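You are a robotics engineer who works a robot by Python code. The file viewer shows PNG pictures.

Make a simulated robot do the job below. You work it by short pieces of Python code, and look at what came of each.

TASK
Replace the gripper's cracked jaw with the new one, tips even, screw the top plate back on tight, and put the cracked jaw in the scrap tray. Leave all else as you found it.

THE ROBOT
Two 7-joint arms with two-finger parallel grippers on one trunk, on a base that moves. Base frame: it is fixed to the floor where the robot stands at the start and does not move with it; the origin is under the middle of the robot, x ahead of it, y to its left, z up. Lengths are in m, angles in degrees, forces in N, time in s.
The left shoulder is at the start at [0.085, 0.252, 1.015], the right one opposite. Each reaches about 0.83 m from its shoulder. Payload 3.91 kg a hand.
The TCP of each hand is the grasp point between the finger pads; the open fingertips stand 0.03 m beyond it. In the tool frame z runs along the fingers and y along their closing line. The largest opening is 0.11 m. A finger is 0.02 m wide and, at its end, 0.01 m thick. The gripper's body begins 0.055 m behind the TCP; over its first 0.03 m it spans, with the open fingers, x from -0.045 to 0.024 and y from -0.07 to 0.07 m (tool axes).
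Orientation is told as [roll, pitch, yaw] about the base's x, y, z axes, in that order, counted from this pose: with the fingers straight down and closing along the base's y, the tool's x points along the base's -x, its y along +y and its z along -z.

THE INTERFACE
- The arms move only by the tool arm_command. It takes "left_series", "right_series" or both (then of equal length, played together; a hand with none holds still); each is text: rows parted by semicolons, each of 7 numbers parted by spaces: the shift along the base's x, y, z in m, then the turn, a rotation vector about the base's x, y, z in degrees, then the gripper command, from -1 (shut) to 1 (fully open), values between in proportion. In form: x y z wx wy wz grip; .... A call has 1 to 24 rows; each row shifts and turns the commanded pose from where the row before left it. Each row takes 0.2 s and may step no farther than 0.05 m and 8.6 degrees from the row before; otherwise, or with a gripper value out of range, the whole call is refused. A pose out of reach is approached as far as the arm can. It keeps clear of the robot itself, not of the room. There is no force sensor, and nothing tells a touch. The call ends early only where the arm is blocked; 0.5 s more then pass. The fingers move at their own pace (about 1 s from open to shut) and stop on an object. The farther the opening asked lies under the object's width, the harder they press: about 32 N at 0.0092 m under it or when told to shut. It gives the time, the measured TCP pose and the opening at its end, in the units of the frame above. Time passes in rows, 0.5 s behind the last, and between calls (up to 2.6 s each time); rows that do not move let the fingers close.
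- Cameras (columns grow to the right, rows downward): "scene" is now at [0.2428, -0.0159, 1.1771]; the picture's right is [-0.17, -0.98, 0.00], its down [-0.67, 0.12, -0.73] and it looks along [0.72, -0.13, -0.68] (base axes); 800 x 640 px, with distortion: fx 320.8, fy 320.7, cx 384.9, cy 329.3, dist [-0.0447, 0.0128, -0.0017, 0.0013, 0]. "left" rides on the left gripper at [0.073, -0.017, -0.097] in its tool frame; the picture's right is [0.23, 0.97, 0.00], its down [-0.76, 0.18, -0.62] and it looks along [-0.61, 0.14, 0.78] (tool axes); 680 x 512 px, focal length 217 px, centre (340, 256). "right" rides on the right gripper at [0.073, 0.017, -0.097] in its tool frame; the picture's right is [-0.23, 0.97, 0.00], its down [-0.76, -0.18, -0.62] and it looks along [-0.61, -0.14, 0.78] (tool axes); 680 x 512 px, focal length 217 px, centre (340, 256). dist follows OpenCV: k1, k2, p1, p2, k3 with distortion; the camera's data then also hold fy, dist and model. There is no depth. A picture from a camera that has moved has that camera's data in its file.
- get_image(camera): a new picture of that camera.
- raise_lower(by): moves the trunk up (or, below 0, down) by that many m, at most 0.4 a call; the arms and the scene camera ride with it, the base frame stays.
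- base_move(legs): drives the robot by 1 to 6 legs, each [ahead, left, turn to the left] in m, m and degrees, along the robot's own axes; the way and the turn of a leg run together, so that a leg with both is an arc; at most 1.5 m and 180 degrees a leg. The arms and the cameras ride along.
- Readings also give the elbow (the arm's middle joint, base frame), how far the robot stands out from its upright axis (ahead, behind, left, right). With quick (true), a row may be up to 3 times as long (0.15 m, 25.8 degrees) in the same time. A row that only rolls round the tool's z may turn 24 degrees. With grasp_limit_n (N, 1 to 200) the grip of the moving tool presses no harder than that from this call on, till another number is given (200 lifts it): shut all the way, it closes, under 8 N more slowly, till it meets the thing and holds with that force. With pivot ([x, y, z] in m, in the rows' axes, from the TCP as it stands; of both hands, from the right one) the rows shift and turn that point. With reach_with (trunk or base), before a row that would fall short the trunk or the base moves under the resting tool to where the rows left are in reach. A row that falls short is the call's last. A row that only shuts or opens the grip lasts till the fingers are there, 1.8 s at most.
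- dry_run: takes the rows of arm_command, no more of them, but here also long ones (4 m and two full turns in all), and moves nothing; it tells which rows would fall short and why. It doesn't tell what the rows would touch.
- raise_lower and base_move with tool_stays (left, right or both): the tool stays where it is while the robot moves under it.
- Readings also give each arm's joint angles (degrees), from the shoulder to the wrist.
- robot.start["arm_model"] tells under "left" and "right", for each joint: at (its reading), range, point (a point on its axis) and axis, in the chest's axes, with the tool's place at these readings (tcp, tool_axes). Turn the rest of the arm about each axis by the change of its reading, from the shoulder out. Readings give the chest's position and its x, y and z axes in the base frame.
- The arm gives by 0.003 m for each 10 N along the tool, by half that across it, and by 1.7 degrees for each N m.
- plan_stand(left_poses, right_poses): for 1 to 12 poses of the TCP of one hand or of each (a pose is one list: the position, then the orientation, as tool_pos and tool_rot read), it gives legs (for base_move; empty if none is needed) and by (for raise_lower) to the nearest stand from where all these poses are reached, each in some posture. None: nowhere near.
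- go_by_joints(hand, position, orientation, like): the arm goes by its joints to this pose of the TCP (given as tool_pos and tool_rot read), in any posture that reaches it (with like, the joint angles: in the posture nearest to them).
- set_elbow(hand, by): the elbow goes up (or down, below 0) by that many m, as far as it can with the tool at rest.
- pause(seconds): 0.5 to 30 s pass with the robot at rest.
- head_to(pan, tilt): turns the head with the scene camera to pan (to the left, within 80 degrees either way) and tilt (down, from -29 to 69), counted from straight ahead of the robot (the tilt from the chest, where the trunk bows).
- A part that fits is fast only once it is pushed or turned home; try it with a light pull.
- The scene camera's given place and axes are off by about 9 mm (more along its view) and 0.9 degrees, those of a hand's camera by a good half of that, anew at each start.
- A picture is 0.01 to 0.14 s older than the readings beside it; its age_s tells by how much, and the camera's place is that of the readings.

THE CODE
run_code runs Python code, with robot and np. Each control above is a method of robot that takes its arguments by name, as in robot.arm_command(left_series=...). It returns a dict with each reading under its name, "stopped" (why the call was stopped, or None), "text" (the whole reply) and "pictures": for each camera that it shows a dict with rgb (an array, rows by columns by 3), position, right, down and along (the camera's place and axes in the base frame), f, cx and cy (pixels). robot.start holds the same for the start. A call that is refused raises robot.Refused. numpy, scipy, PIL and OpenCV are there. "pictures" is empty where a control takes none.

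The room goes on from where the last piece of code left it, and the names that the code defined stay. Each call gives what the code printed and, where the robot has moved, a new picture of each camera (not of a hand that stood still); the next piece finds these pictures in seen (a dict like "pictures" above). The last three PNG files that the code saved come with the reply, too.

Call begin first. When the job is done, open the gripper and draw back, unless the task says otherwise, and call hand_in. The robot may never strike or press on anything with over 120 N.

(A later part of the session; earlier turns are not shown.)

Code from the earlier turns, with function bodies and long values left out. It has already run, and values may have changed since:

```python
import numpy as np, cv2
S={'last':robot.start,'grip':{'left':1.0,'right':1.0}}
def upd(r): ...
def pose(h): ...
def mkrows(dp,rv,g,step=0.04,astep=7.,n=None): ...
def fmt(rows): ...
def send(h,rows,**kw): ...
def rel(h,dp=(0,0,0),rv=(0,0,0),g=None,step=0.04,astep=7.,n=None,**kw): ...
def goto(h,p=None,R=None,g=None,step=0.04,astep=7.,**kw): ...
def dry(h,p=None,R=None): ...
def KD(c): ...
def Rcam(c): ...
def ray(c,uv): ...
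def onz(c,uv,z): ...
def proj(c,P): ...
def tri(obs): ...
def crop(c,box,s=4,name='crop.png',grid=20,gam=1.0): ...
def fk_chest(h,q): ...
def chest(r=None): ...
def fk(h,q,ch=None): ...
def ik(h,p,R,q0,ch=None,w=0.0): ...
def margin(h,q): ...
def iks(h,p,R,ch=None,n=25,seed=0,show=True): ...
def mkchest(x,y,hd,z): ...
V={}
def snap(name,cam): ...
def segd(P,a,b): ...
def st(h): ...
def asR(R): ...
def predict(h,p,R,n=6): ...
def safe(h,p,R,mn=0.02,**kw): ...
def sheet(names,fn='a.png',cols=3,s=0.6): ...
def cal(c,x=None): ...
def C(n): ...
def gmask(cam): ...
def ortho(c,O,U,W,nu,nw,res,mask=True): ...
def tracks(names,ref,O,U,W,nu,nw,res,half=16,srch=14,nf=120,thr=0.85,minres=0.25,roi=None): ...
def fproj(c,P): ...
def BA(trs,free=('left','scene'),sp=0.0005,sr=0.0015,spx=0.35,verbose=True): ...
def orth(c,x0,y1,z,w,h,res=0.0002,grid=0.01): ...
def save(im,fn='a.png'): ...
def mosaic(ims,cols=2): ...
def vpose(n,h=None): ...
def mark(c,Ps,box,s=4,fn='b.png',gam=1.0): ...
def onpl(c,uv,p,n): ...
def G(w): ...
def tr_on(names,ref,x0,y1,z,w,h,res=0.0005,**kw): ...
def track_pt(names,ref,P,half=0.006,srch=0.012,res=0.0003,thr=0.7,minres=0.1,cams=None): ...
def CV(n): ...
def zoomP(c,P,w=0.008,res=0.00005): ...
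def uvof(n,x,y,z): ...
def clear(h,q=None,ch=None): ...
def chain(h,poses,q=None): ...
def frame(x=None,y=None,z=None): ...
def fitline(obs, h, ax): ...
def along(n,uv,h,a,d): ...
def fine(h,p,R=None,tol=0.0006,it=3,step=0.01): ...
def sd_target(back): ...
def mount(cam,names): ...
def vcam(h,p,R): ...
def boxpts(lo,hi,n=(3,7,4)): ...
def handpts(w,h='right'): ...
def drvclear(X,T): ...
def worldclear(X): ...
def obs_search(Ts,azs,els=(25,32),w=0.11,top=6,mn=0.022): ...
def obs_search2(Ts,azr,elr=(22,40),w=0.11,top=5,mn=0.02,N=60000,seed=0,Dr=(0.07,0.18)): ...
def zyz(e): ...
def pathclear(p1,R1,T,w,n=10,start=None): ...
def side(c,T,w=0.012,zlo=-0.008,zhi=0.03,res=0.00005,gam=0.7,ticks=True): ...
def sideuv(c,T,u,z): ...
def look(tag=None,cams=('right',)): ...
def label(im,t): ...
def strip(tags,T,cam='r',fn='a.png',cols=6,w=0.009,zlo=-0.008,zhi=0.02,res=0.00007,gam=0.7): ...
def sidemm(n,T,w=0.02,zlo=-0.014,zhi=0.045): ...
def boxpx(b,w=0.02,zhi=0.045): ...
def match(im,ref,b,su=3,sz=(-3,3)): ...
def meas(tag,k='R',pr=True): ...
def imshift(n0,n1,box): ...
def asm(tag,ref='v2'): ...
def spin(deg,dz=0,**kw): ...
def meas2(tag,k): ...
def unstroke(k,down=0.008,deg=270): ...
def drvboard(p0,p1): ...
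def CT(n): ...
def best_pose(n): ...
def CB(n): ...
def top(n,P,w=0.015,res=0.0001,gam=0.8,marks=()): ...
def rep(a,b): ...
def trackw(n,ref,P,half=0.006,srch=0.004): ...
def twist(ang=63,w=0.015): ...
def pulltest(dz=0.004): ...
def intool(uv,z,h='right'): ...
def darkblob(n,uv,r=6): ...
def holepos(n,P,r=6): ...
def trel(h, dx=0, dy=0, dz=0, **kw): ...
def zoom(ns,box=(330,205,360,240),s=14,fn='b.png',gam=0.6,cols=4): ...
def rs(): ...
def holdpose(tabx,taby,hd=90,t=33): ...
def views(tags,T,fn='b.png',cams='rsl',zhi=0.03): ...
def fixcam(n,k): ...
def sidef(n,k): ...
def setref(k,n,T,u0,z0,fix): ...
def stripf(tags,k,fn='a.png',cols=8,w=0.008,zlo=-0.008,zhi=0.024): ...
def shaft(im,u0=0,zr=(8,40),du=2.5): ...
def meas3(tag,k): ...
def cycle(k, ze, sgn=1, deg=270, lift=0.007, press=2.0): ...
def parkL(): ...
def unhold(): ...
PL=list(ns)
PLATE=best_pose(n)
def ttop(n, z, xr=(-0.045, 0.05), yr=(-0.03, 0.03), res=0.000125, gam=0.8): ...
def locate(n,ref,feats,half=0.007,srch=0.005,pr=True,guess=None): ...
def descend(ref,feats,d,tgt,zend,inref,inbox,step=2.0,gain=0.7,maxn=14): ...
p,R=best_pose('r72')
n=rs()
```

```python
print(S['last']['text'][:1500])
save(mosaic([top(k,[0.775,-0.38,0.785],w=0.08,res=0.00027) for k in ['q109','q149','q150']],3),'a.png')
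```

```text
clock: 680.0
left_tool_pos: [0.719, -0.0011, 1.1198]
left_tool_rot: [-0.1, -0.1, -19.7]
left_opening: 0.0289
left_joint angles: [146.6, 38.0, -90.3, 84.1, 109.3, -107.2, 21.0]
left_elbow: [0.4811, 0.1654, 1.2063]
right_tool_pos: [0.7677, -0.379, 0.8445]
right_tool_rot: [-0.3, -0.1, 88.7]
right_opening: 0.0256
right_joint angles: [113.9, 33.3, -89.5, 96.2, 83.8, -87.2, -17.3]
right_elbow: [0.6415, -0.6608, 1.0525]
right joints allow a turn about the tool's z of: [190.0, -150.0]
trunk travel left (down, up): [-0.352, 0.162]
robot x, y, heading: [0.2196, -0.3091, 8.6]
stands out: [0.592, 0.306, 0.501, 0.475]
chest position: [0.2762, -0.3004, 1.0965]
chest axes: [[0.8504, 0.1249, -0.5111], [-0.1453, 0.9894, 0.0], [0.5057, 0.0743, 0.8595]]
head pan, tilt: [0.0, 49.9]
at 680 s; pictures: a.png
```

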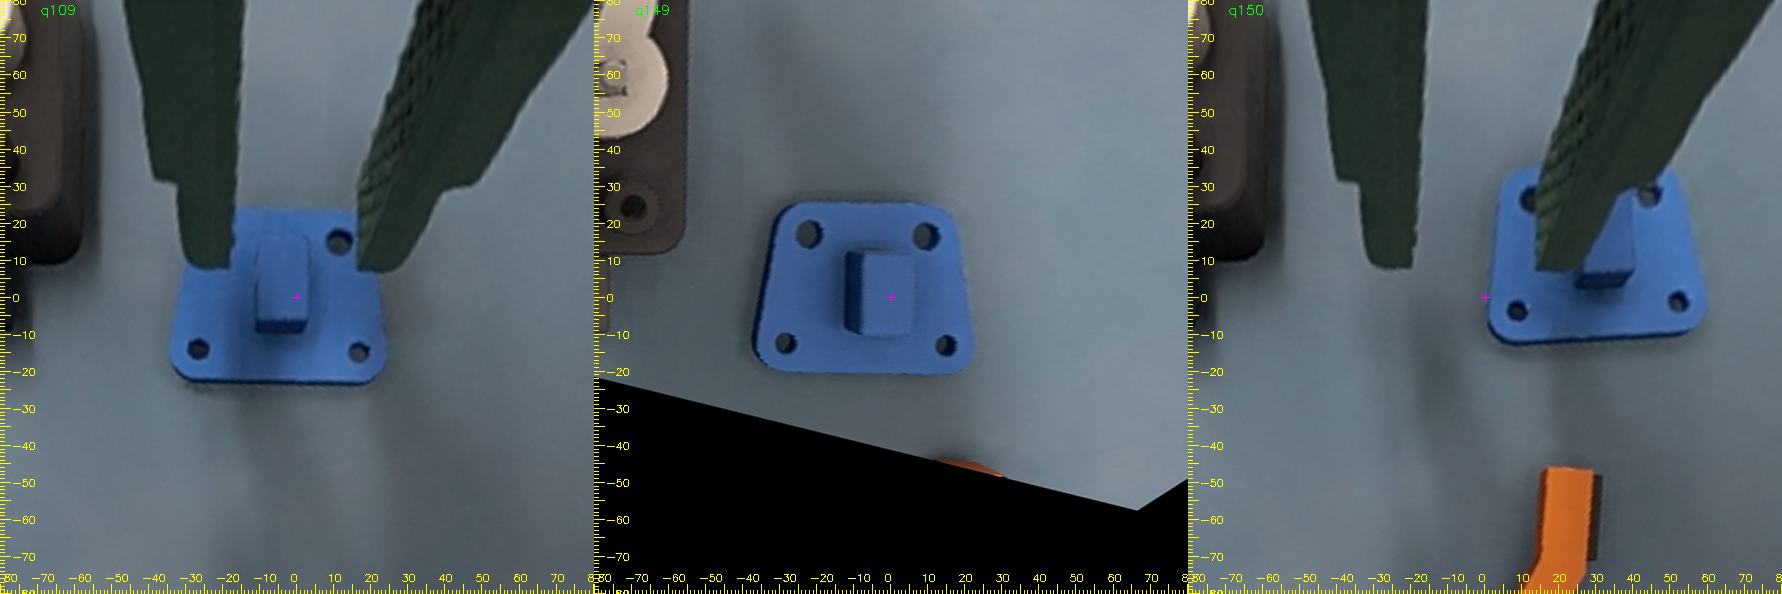

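```python
safe('right',[0.8045,-0.3672,0.8455],[0,0,92.8],step=0.012); rel('right',n=2); n=rs()
zoom(['q109',n],(290,170,400,270),7,gam=0.7,cols=2)
for k in ['q109',n]:
    for uv in [(318,219),(364,209)]:
        print(k,darkblob(k,np.array(uv,float),6))
```

```text
q151 [ 0.8057 -0.3677  0.8446] [0.3, -0.1, 93.1] 0.0256
q109 (array([317.53796824, 224.39385721]), np.float32(22.44697))
q109 (array([366.80274847, 214.13150135]), np.float32(21.776514))
q151 (array([316.95050193, 223.77327137]), np.float32(29.32661))
q151 (array([366.65052523, 214.16704713]), np.float32(22.185812))
at 682 s; pictures: scene, right, b.png
```

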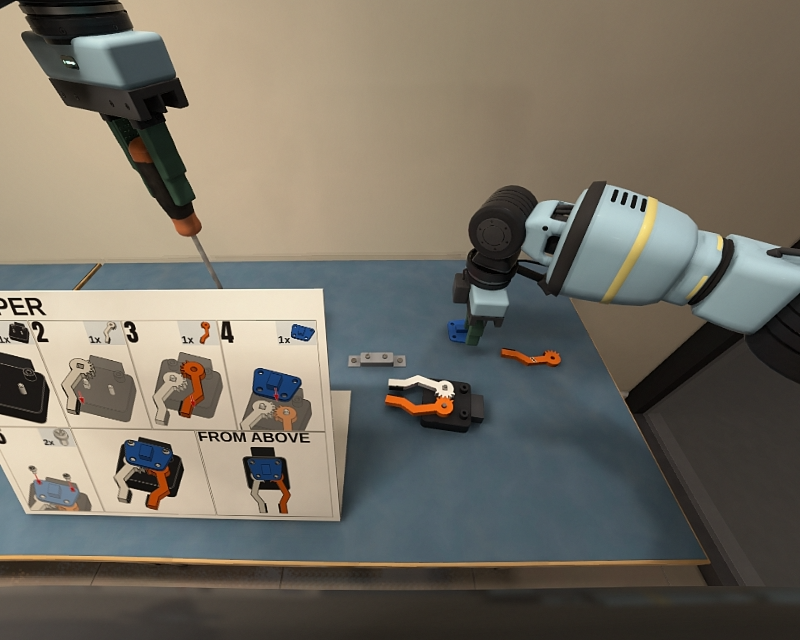

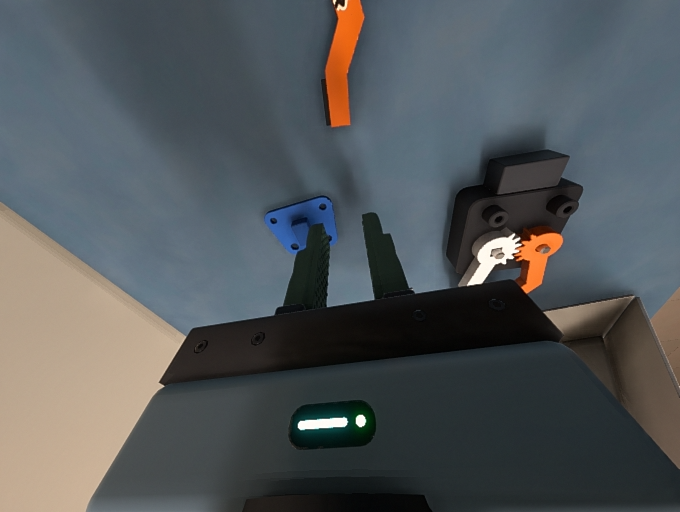

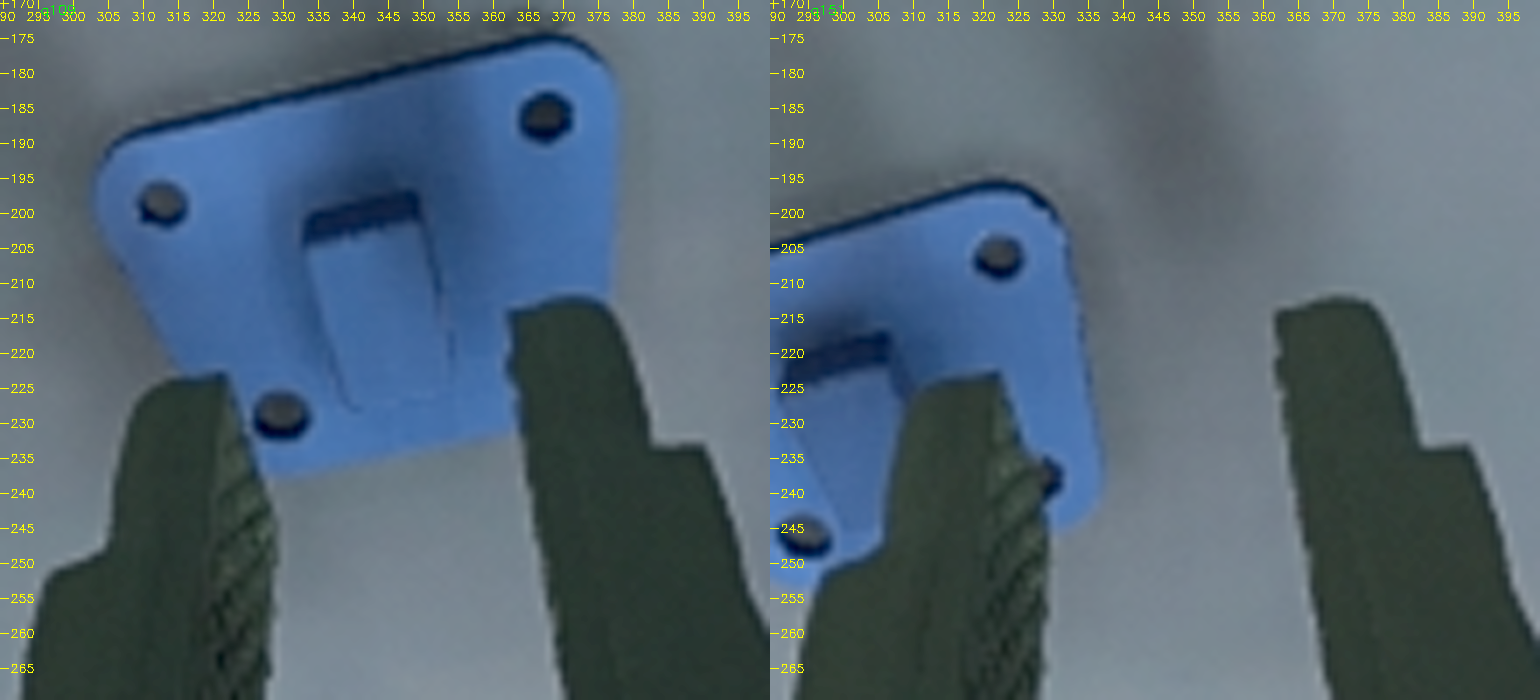

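```python
n1=rs(); snap('s1','scene'); upd(robot.pause(seconds=0.5)); n2=rs(); snap('s2','scene')
print(S['last']['clock'])
for k in ['q150','q151',n1,n2]: print(k,V[k].get('age_s'),V[k]['rd'].get('clock'))
save(mosaic([top(k,[0.81,-0.37,0.785],w=0.08,res=0.00035) for k in ['q150','q151',n1,n2]],4),'a.png')
save(crop(V['s2'],(400,280,580,400),7,'t.png',gam=0.7),'b.png')
```

```text
q152 [ 0.8057 -0.3677  0.8446] [0.3, -0.1, 93.1] 0.0256
q153 [ 0.8057 -0.3677  0.8446] [0.3, -0.1, 93.0] 0.0256
682.6
q150 0.037 680.0
q151 0.039 682.1
q152 0.039 682.1
q153 0.049 682.6
at 683 s; pictures: scene, a.png, t.png, b.png
```

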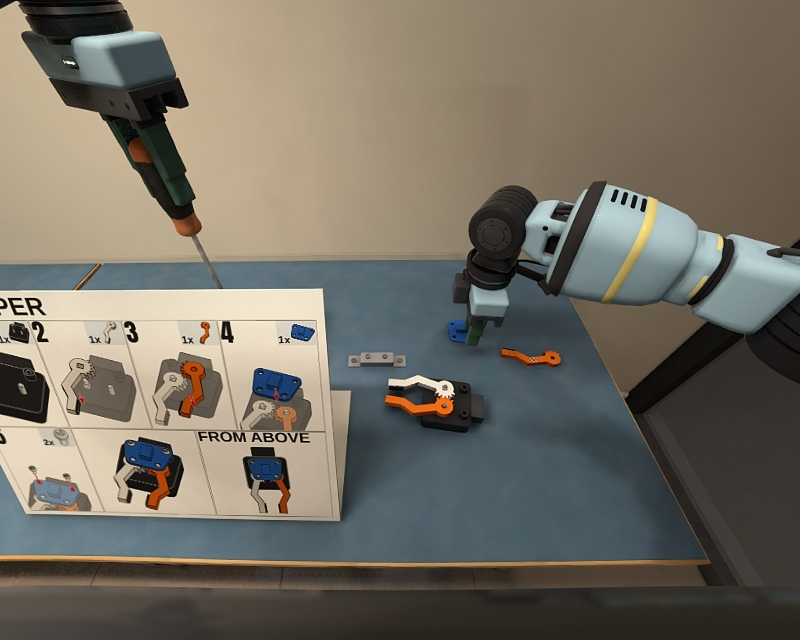

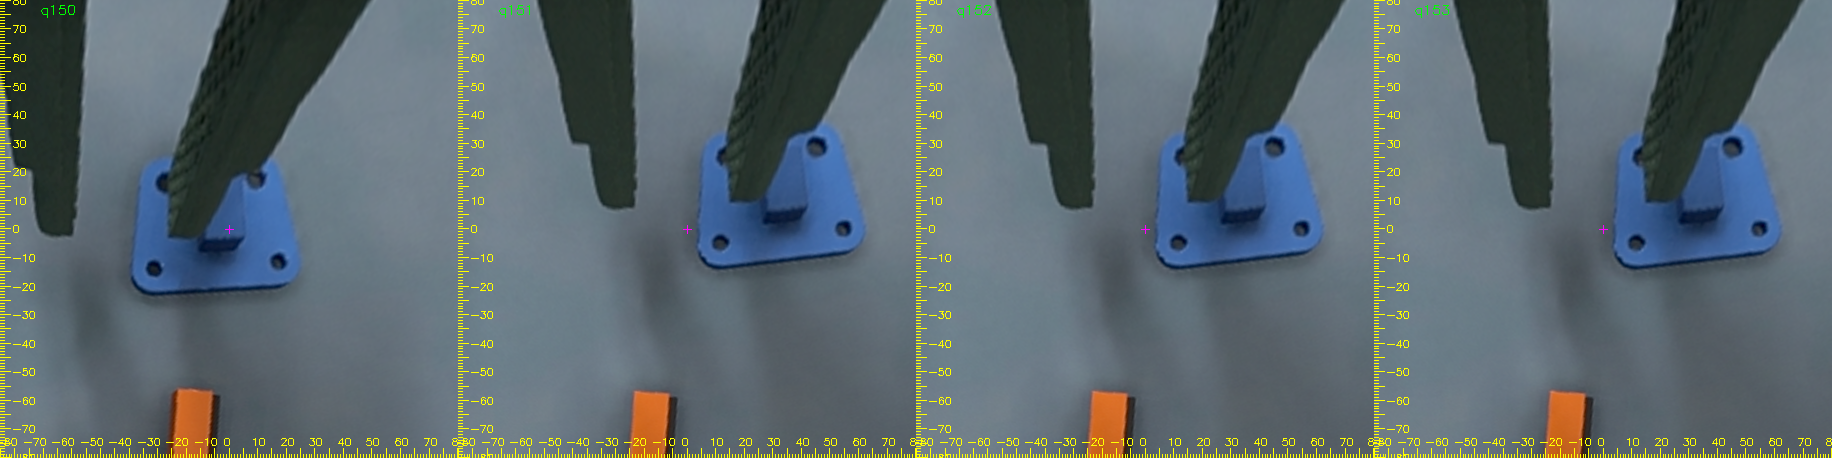

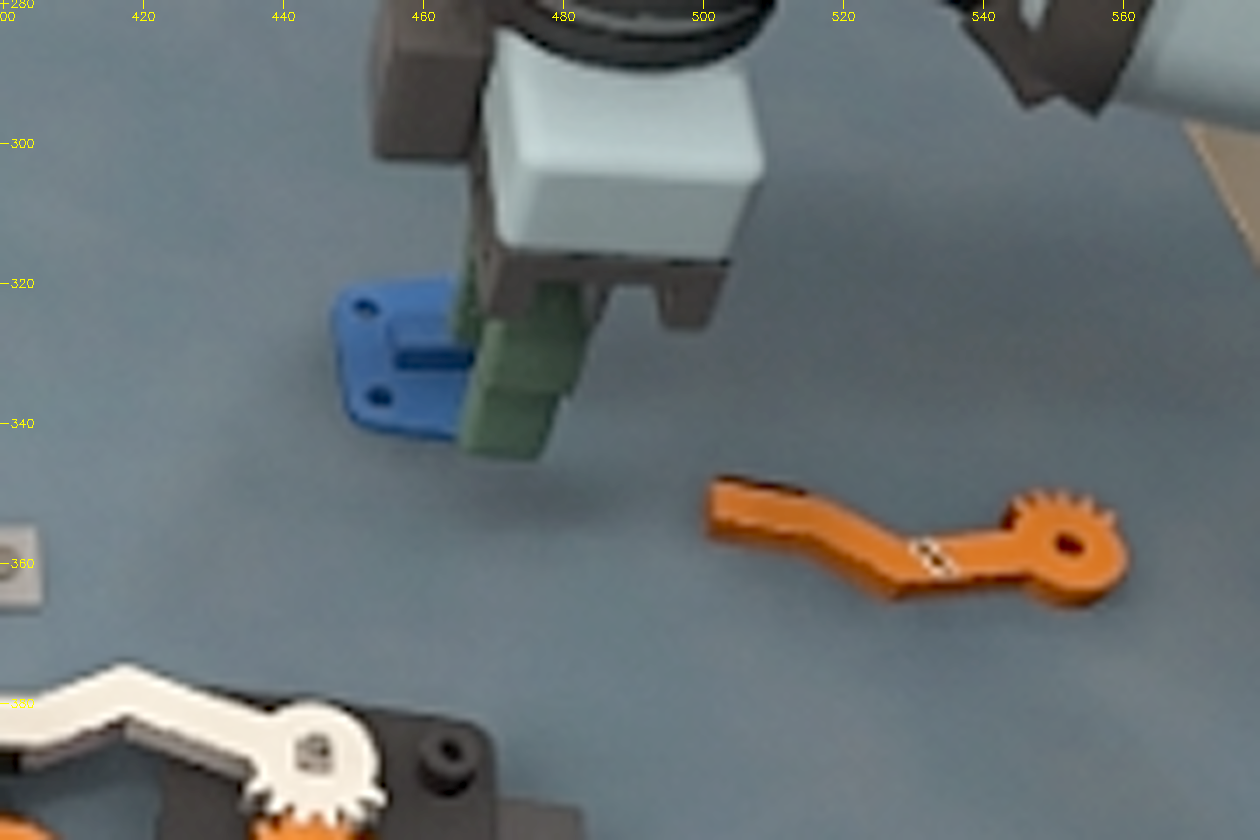

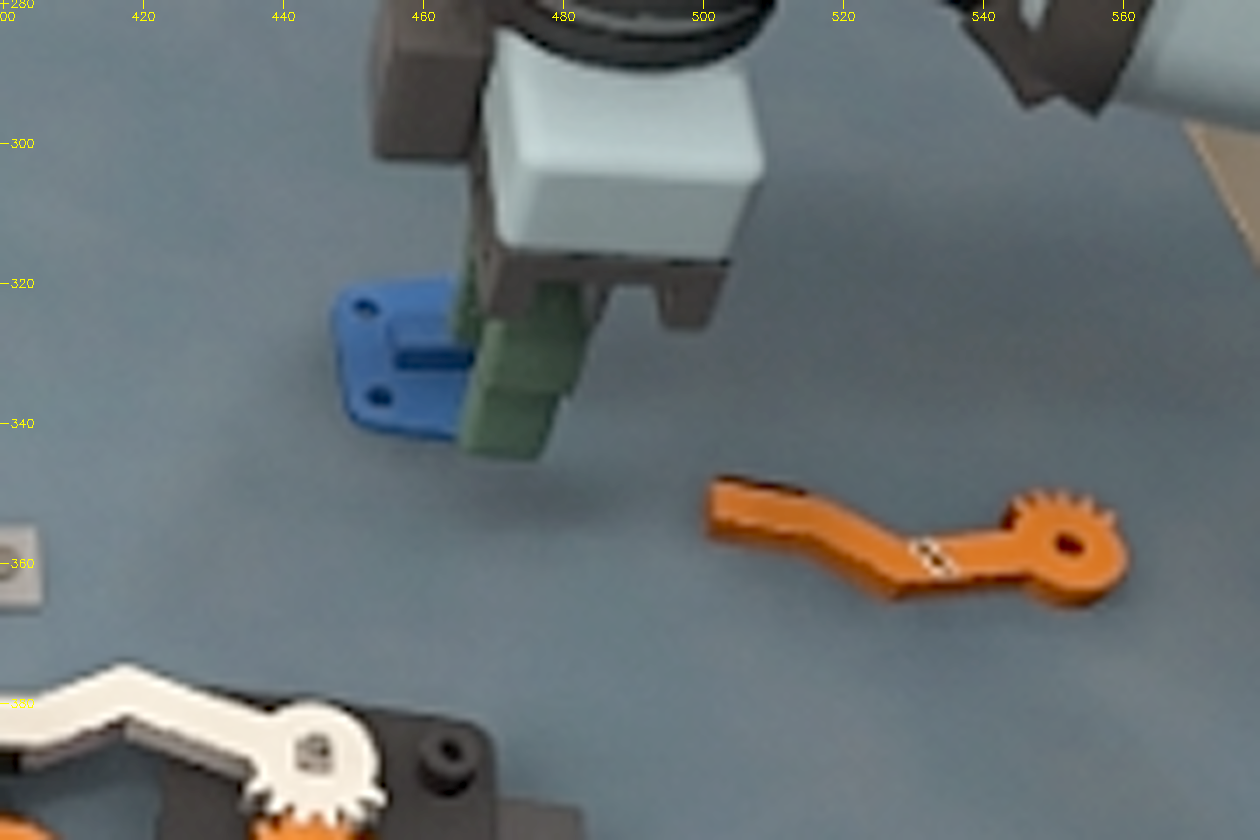

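```python
import os
if os.path.exists('t.png'): os.remove('t.png')
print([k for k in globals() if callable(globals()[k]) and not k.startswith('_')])
rel('right',[0,0,0.01],step=0.003); n3=rs(); snap('s3','scene')
save(mosaic([top(k,[0.83,-0.36,0.785],w=0.06,res=0.0002) for k in ['q153',n3]],2),'a.png')
zoom(['s2','s3'],(430,290,510,370),10,gam=0.7,cols=2)
```

```text
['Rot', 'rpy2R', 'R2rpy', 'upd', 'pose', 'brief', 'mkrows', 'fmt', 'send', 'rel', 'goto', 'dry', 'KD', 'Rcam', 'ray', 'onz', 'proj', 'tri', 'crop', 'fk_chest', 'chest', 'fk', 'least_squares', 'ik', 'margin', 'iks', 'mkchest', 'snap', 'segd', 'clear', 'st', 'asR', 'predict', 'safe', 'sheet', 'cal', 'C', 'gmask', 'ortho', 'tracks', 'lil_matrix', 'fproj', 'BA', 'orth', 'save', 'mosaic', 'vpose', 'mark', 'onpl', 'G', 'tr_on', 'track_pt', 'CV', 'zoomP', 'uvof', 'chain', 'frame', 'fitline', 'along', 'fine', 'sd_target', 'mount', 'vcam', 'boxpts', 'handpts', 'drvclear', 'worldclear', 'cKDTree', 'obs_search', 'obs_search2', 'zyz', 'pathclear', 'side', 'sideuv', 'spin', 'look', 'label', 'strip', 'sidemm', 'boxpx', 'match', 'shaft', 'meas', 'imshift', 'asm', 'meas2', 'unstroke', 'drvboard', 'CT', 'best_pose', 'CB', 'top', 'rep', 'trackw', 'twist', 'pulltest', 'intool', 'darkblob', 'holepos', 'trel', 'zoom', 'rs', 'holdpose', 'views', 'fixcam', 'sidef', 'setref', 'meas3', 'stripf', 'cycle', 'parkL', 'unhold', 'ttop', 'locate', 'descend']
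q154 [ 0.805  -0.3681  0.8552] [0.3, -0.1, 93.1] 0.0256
at 684 s; pictures: scene, right, a.png, b.png
```

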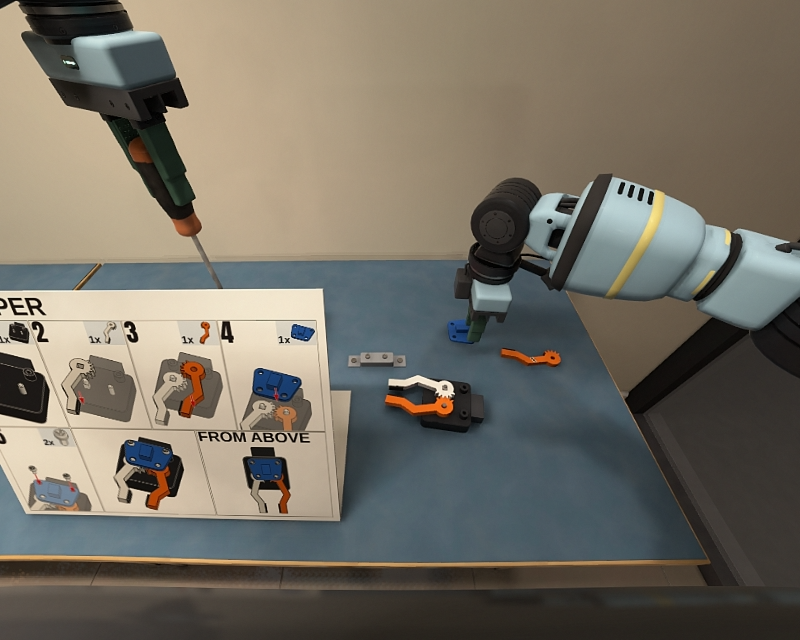

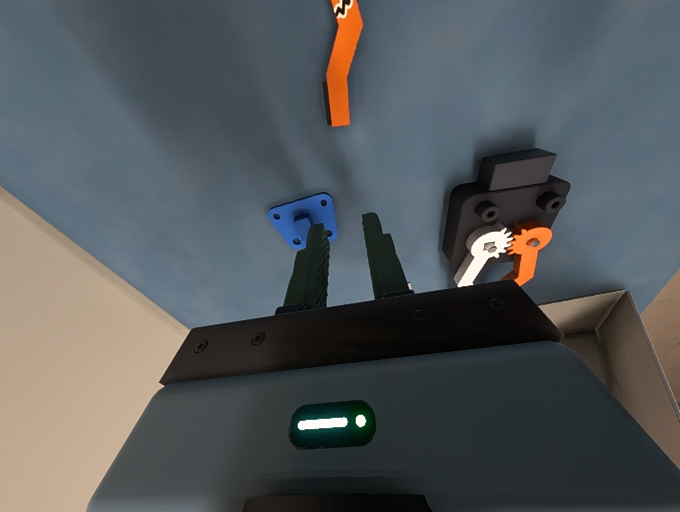

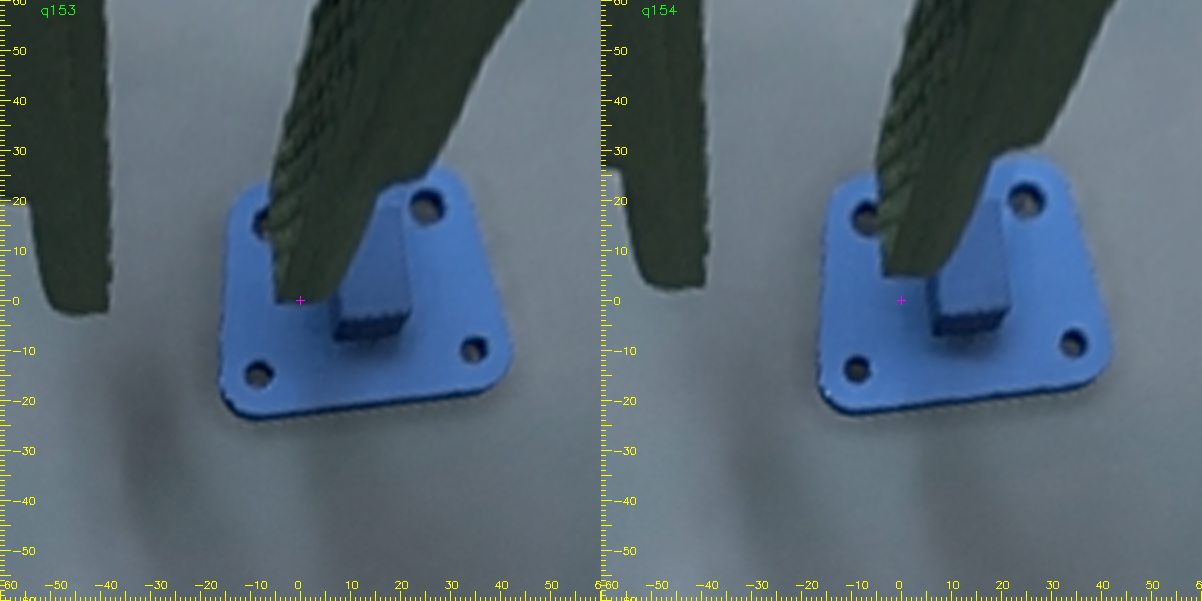

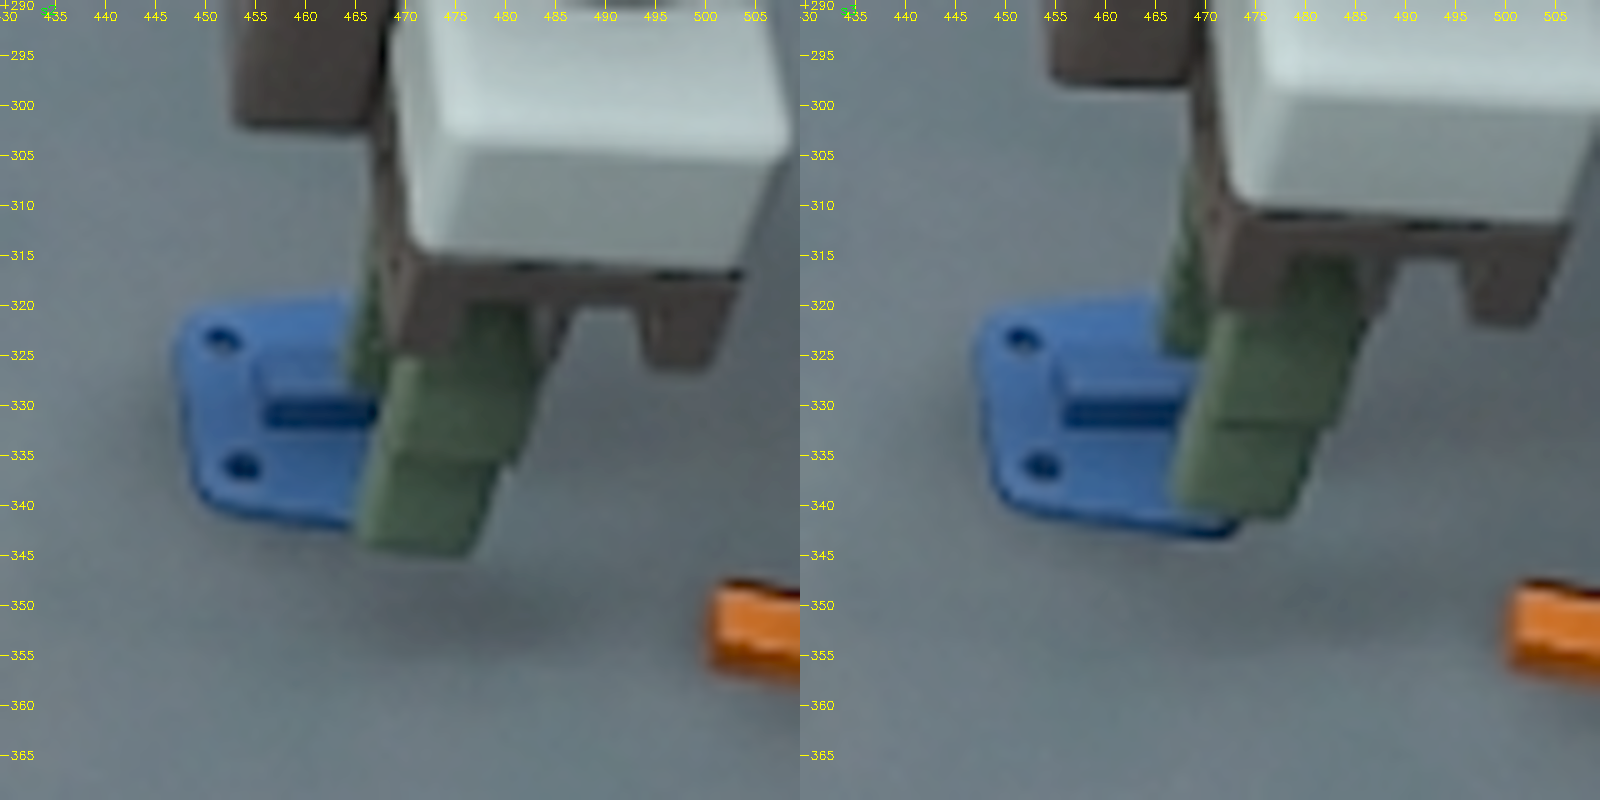

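```python
safe('right',[0.8413,-0.3567,0.856],[0,0,96.4],step=0.01); rel('right',n=2); n=rs()
def plateoff(n,ref='q109',uvr=((313,198.5),(367.5,186)),z=0.785):
    # hand offset (tool mm, deg) that is needed to stand to the plate as in ref
    pr,Rr=best_pose(ref); p,R=best_pose(n); A=[];B=[]
    for uv in uvr:
        u=darkblob(ref,np.array(uv,float),5)[0]; Q=onz(CB(ref),u,z); A.append(((Q-pr)@Rr)[:2])
        g=p+R@((Q-pr)@Rr); g[2]=z; u2=darkblob(n,fproj(CB(n),g)[0],6)[0]; u2=darkblob(n,u2,5)[0]; B.append(((onz(CB(n),u2,z)-p)@R)[:2]); print(u.round(1),u2.round(1))
    A=np.array(A);B=np.array(B); a=np.arctan2(*(B[1]-B[0])[::-1])-np.arctan2(*(A[1]-A[0])[::-1])
    M=np.array([[np.cos(a),-np.sin(a)],[np.sin(a),np.cos(a)]]); d=B.mean(0)-M@A.mean(0)
    print('need tool mm',(d*1000).round(2),'yaw',round(-np.degrees(a),2),'scale',np.linalg.norm(B[1]-B[0])/np.linalg.norm(A[1]-A[0])); return d*1000,-np.degrees(a)
d,a=plateoff(n)
zoom(['q109',n],(290,160,400,260),7,gam=0.7,cols=2)
```

```text
q155 [ 0.8422 -0.3561  0.8563] [-0.3, 0.3, 96.3] 0.0256
[312.7 199.1] [314.6 193.9]
[367.4 186.4] [366.7 181.8]
need tool mm [-0.37  0.4 ] yaw -0.17 scale 1.001373742774899
at 686 s; pictures: scene, right, b.png
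```

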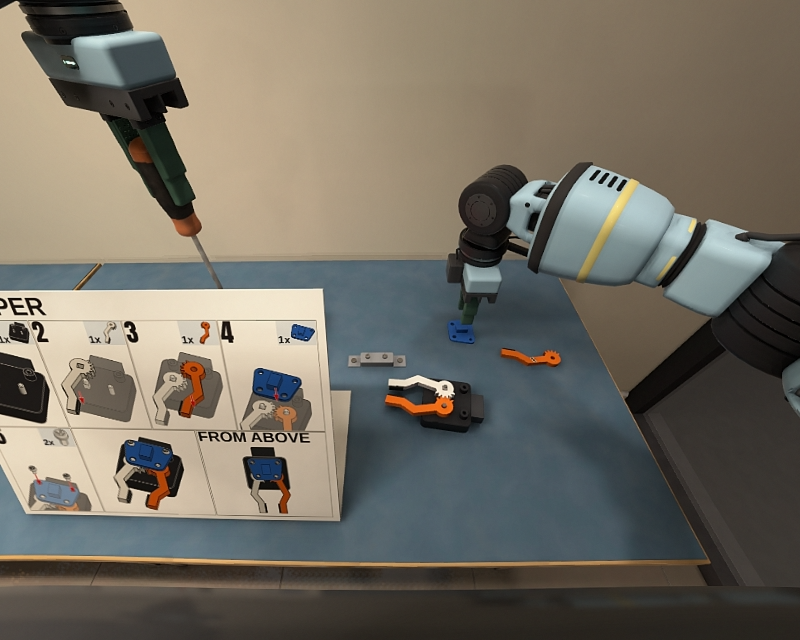

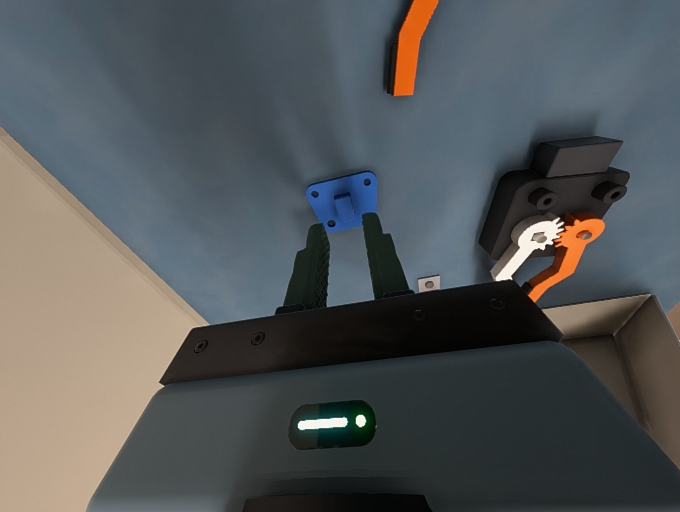

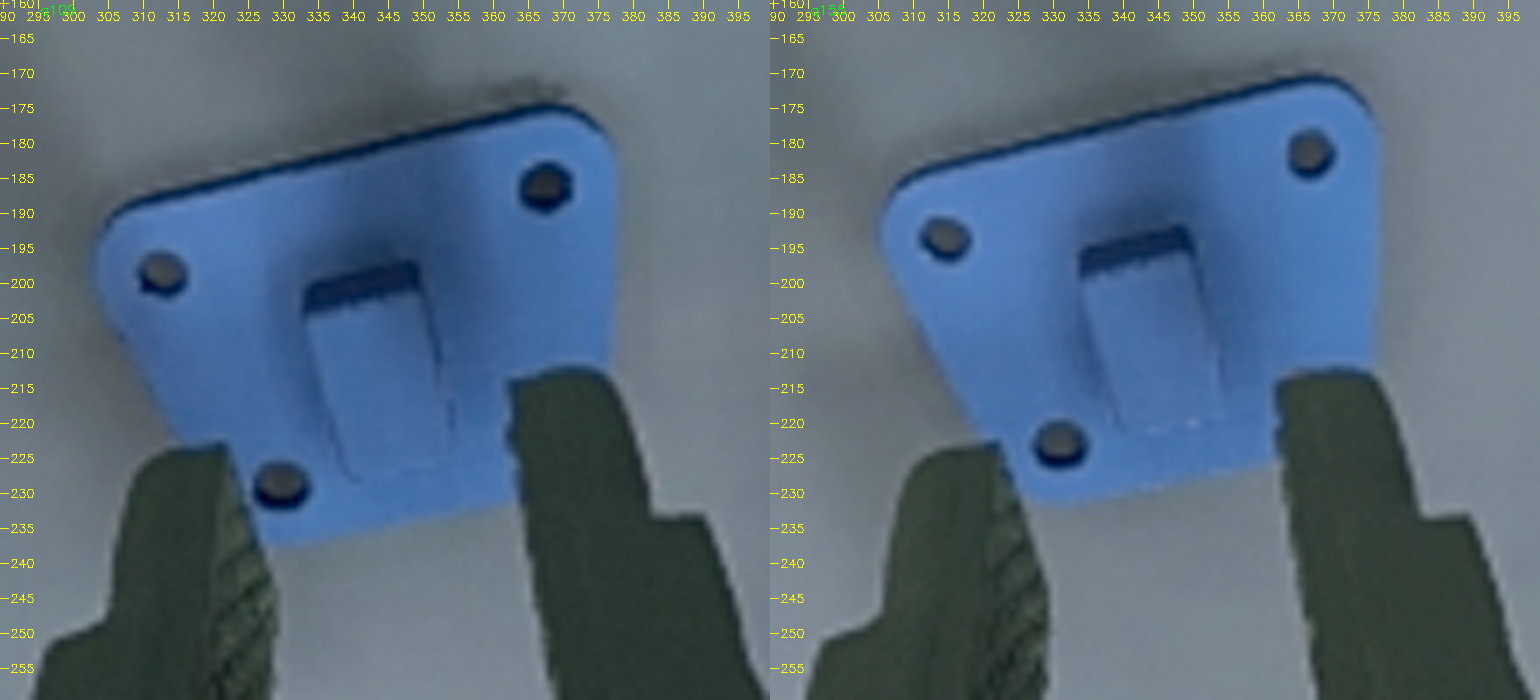

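```python
trel('right',d[0]*0.7,d[1]*0.7,-24,step=0.008); n=rs(); d,a=plateoff(n)
if np.abs(d).max()<2.5:
    z=best_pose(n)[0][2]; trel('right',d[0]*0.7,d[1]*0.7,(0.8176-z)*1000,step=0.005); n=rs()
    print(imshift('q107',n,(362,190,384,210)),imshift('q107',n,(296,202,316,222)))
zoom(['q107','q108',n],(290,170,400,260),6,gam=0.7,cols=3)
```

```text
q156 [ 0.8419 -0.3554  0.8316] [-0.3, 0.3, 96.3] 0.0256
[312.7 199.1] [311.  206.3]
[367.4 186.4] [369.5 192.9]
need tool mm [0.37 0.17] yaw 0.11 scale 0.9977001057435847
q157 [ 0.8424 -0.356   0.8191] [-0.3, 0.3, 96.3] 0.0256
[ 0.14 -0.5 ] [ 1.54 -0.77]
at 688 s; pictures: scene, right, b.png
```

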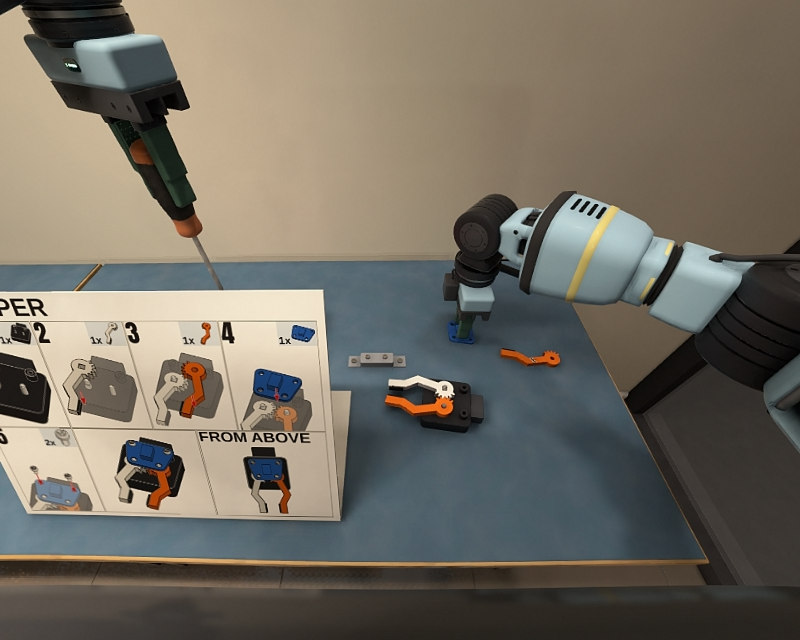

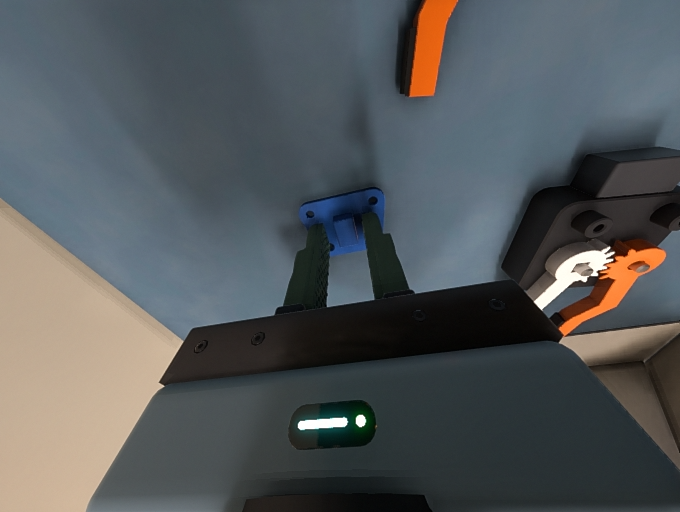

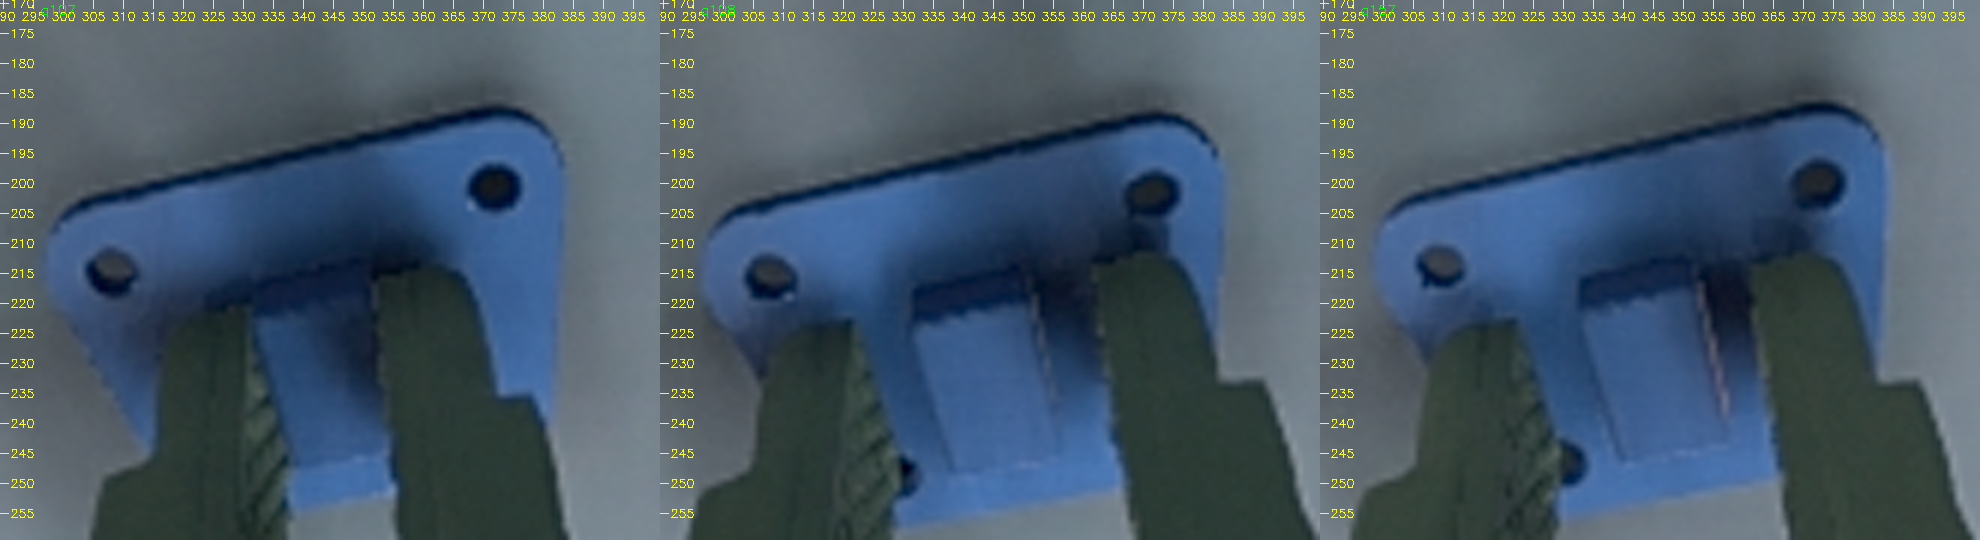

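```python
trel('right',0,0.4,-1.3); n=rs()
rel('right',g=-1,n=1,grasp_limit_n=15); rel('right',n=4); n=rs()
print(imshift('q98',n,(362,190,384,210)),imshift('q98',n,(298,204,316,222)))
if 0.011<S['last']['right_opening']<0.015:
    rel('right',[0,0,0.01],step=0.003); rel('right',[0,0,0.055],step=0.015); n=rs()
    print(imshift('q102',n,(362,190,384,210)),imshift('q102',n,(298,204,316,222)))
zoom(['q102',n],(290,170,400,260),7,gam=0.7,cols=2)
```

```text
q158 [ 0.8429 -0.3553  0.8176] [-0.3, 0.3, 96.3] 0.0256
q159 [ 0.8421 -0.3561  0.8174] [-0.3, 0.3, 96.3] 0.0133
[-0.49  0.18] [0.42 0.16]
q160 [ 0.8404 -0.3568  0.8834] [-0.3, 0.3, 96.3] 0.0133
None [-0.31  2.43]
at 693 s; pictures: scene, right, b.png
```

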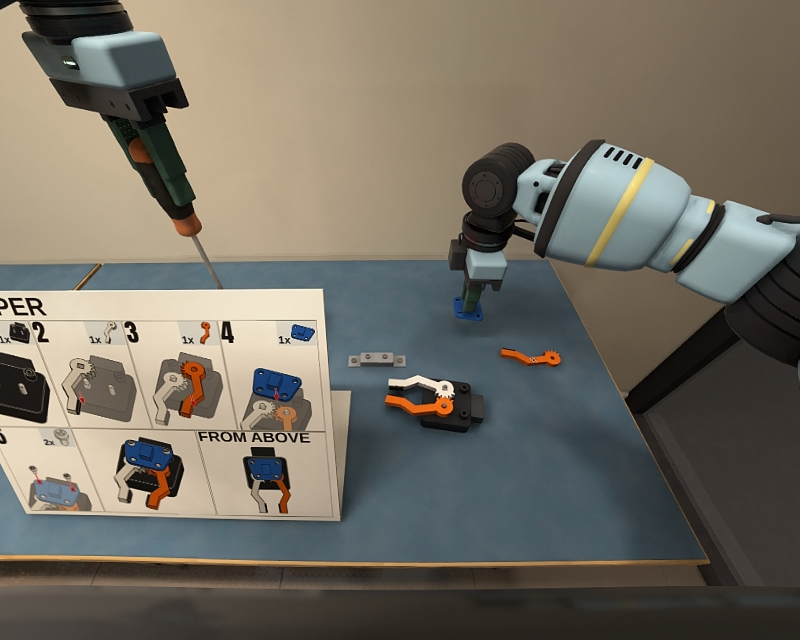

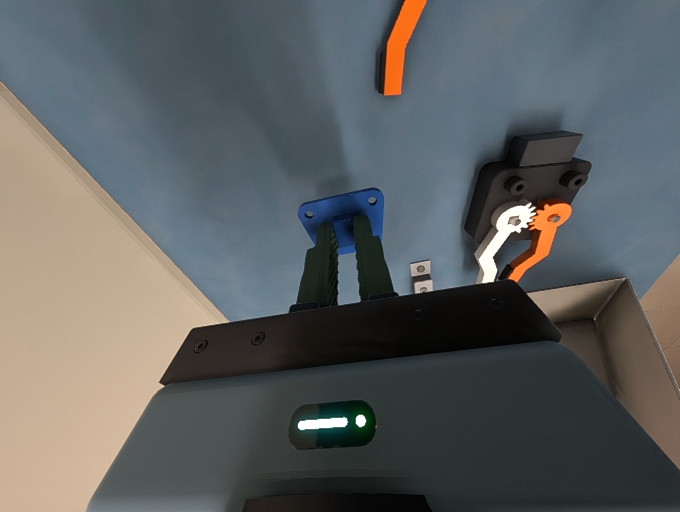

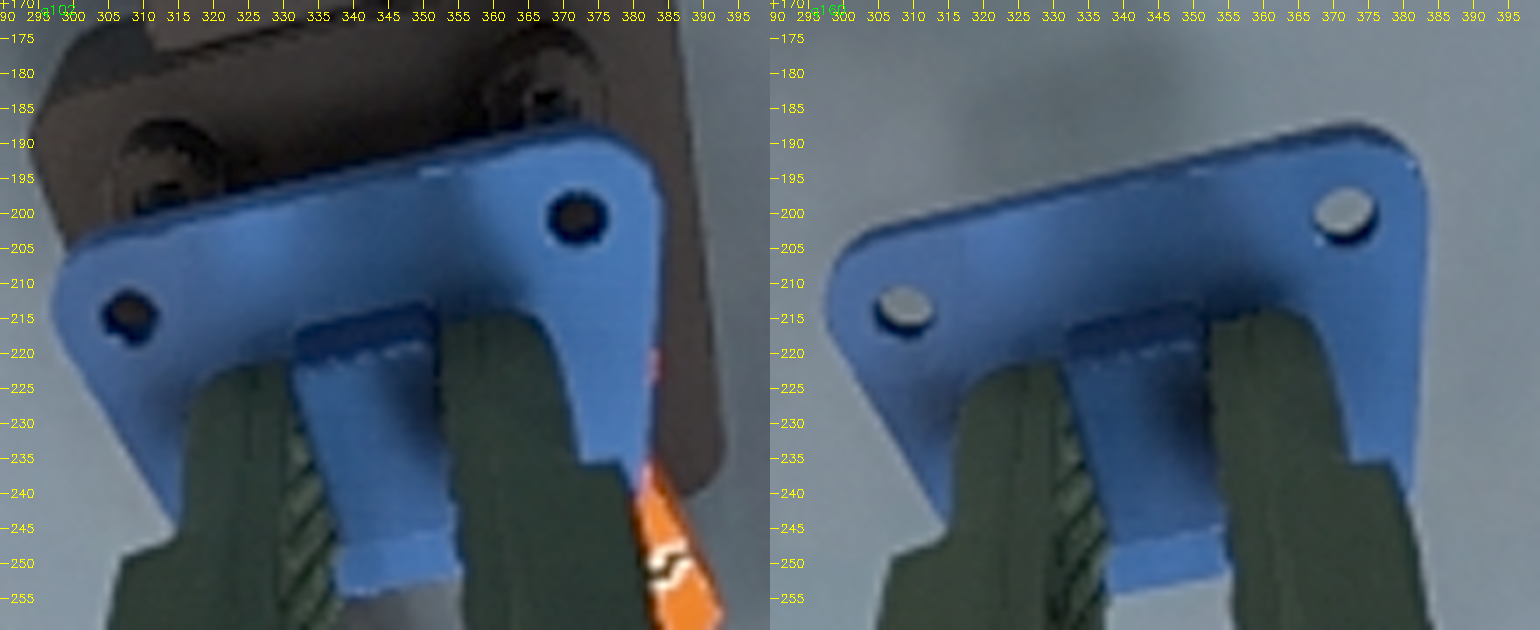

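```python
INP=n
safe('right',[0.6782,-0.3395,0.885],[0,0,89],step=0.025); rel('right',n=2)
goto('right',[0.6782,-0.3395,0.873],[0,0,89],step=0.005); n=rs()
FP=[((303,160),0.80),((357,146),0.80),((309,184),0.80),((361,173),0.80),((384,172),0.803),((293,193),0.803)]
for k in ['q102','q101','q100','q99']: locate(k,'q98',FP,half=0.005)
d,dr=locate(n,'q98',FP,half=0.005)
zoom(['q102',n],(280,125,410,255),6,gam=0.6,cols=2)
```

```text
q161 [ 0.6773 -0.3376  0.8719] [-0.2, 0.2, 89.0] 0.0133
q102 offset mm [ 0.48  0.14 20.91] rot [ 0.06  0.06 -0.15] n 6 rms px 0.18
q101 offset mm [ 0.19  0.14 11.01] rot [ 0.04  0.05 -0.06] n 6 rms px 0.11
q100 offset mm [-0.09  1.16  6.85] rot [ 0.06  0.02 -0.19] n 6 rms px 0.08
q99 offset mm [-0.41  0.03  3.03] rot [ 0.04  0.1  -0.06] n 6 rms px 0.09
q161 offset mm [-0.44  1.13 20.8 ] rot [ 0.22 -0.11  0.54] n 6 rms px 0.25
at 696 s; pictures: scene, right, b.png
```

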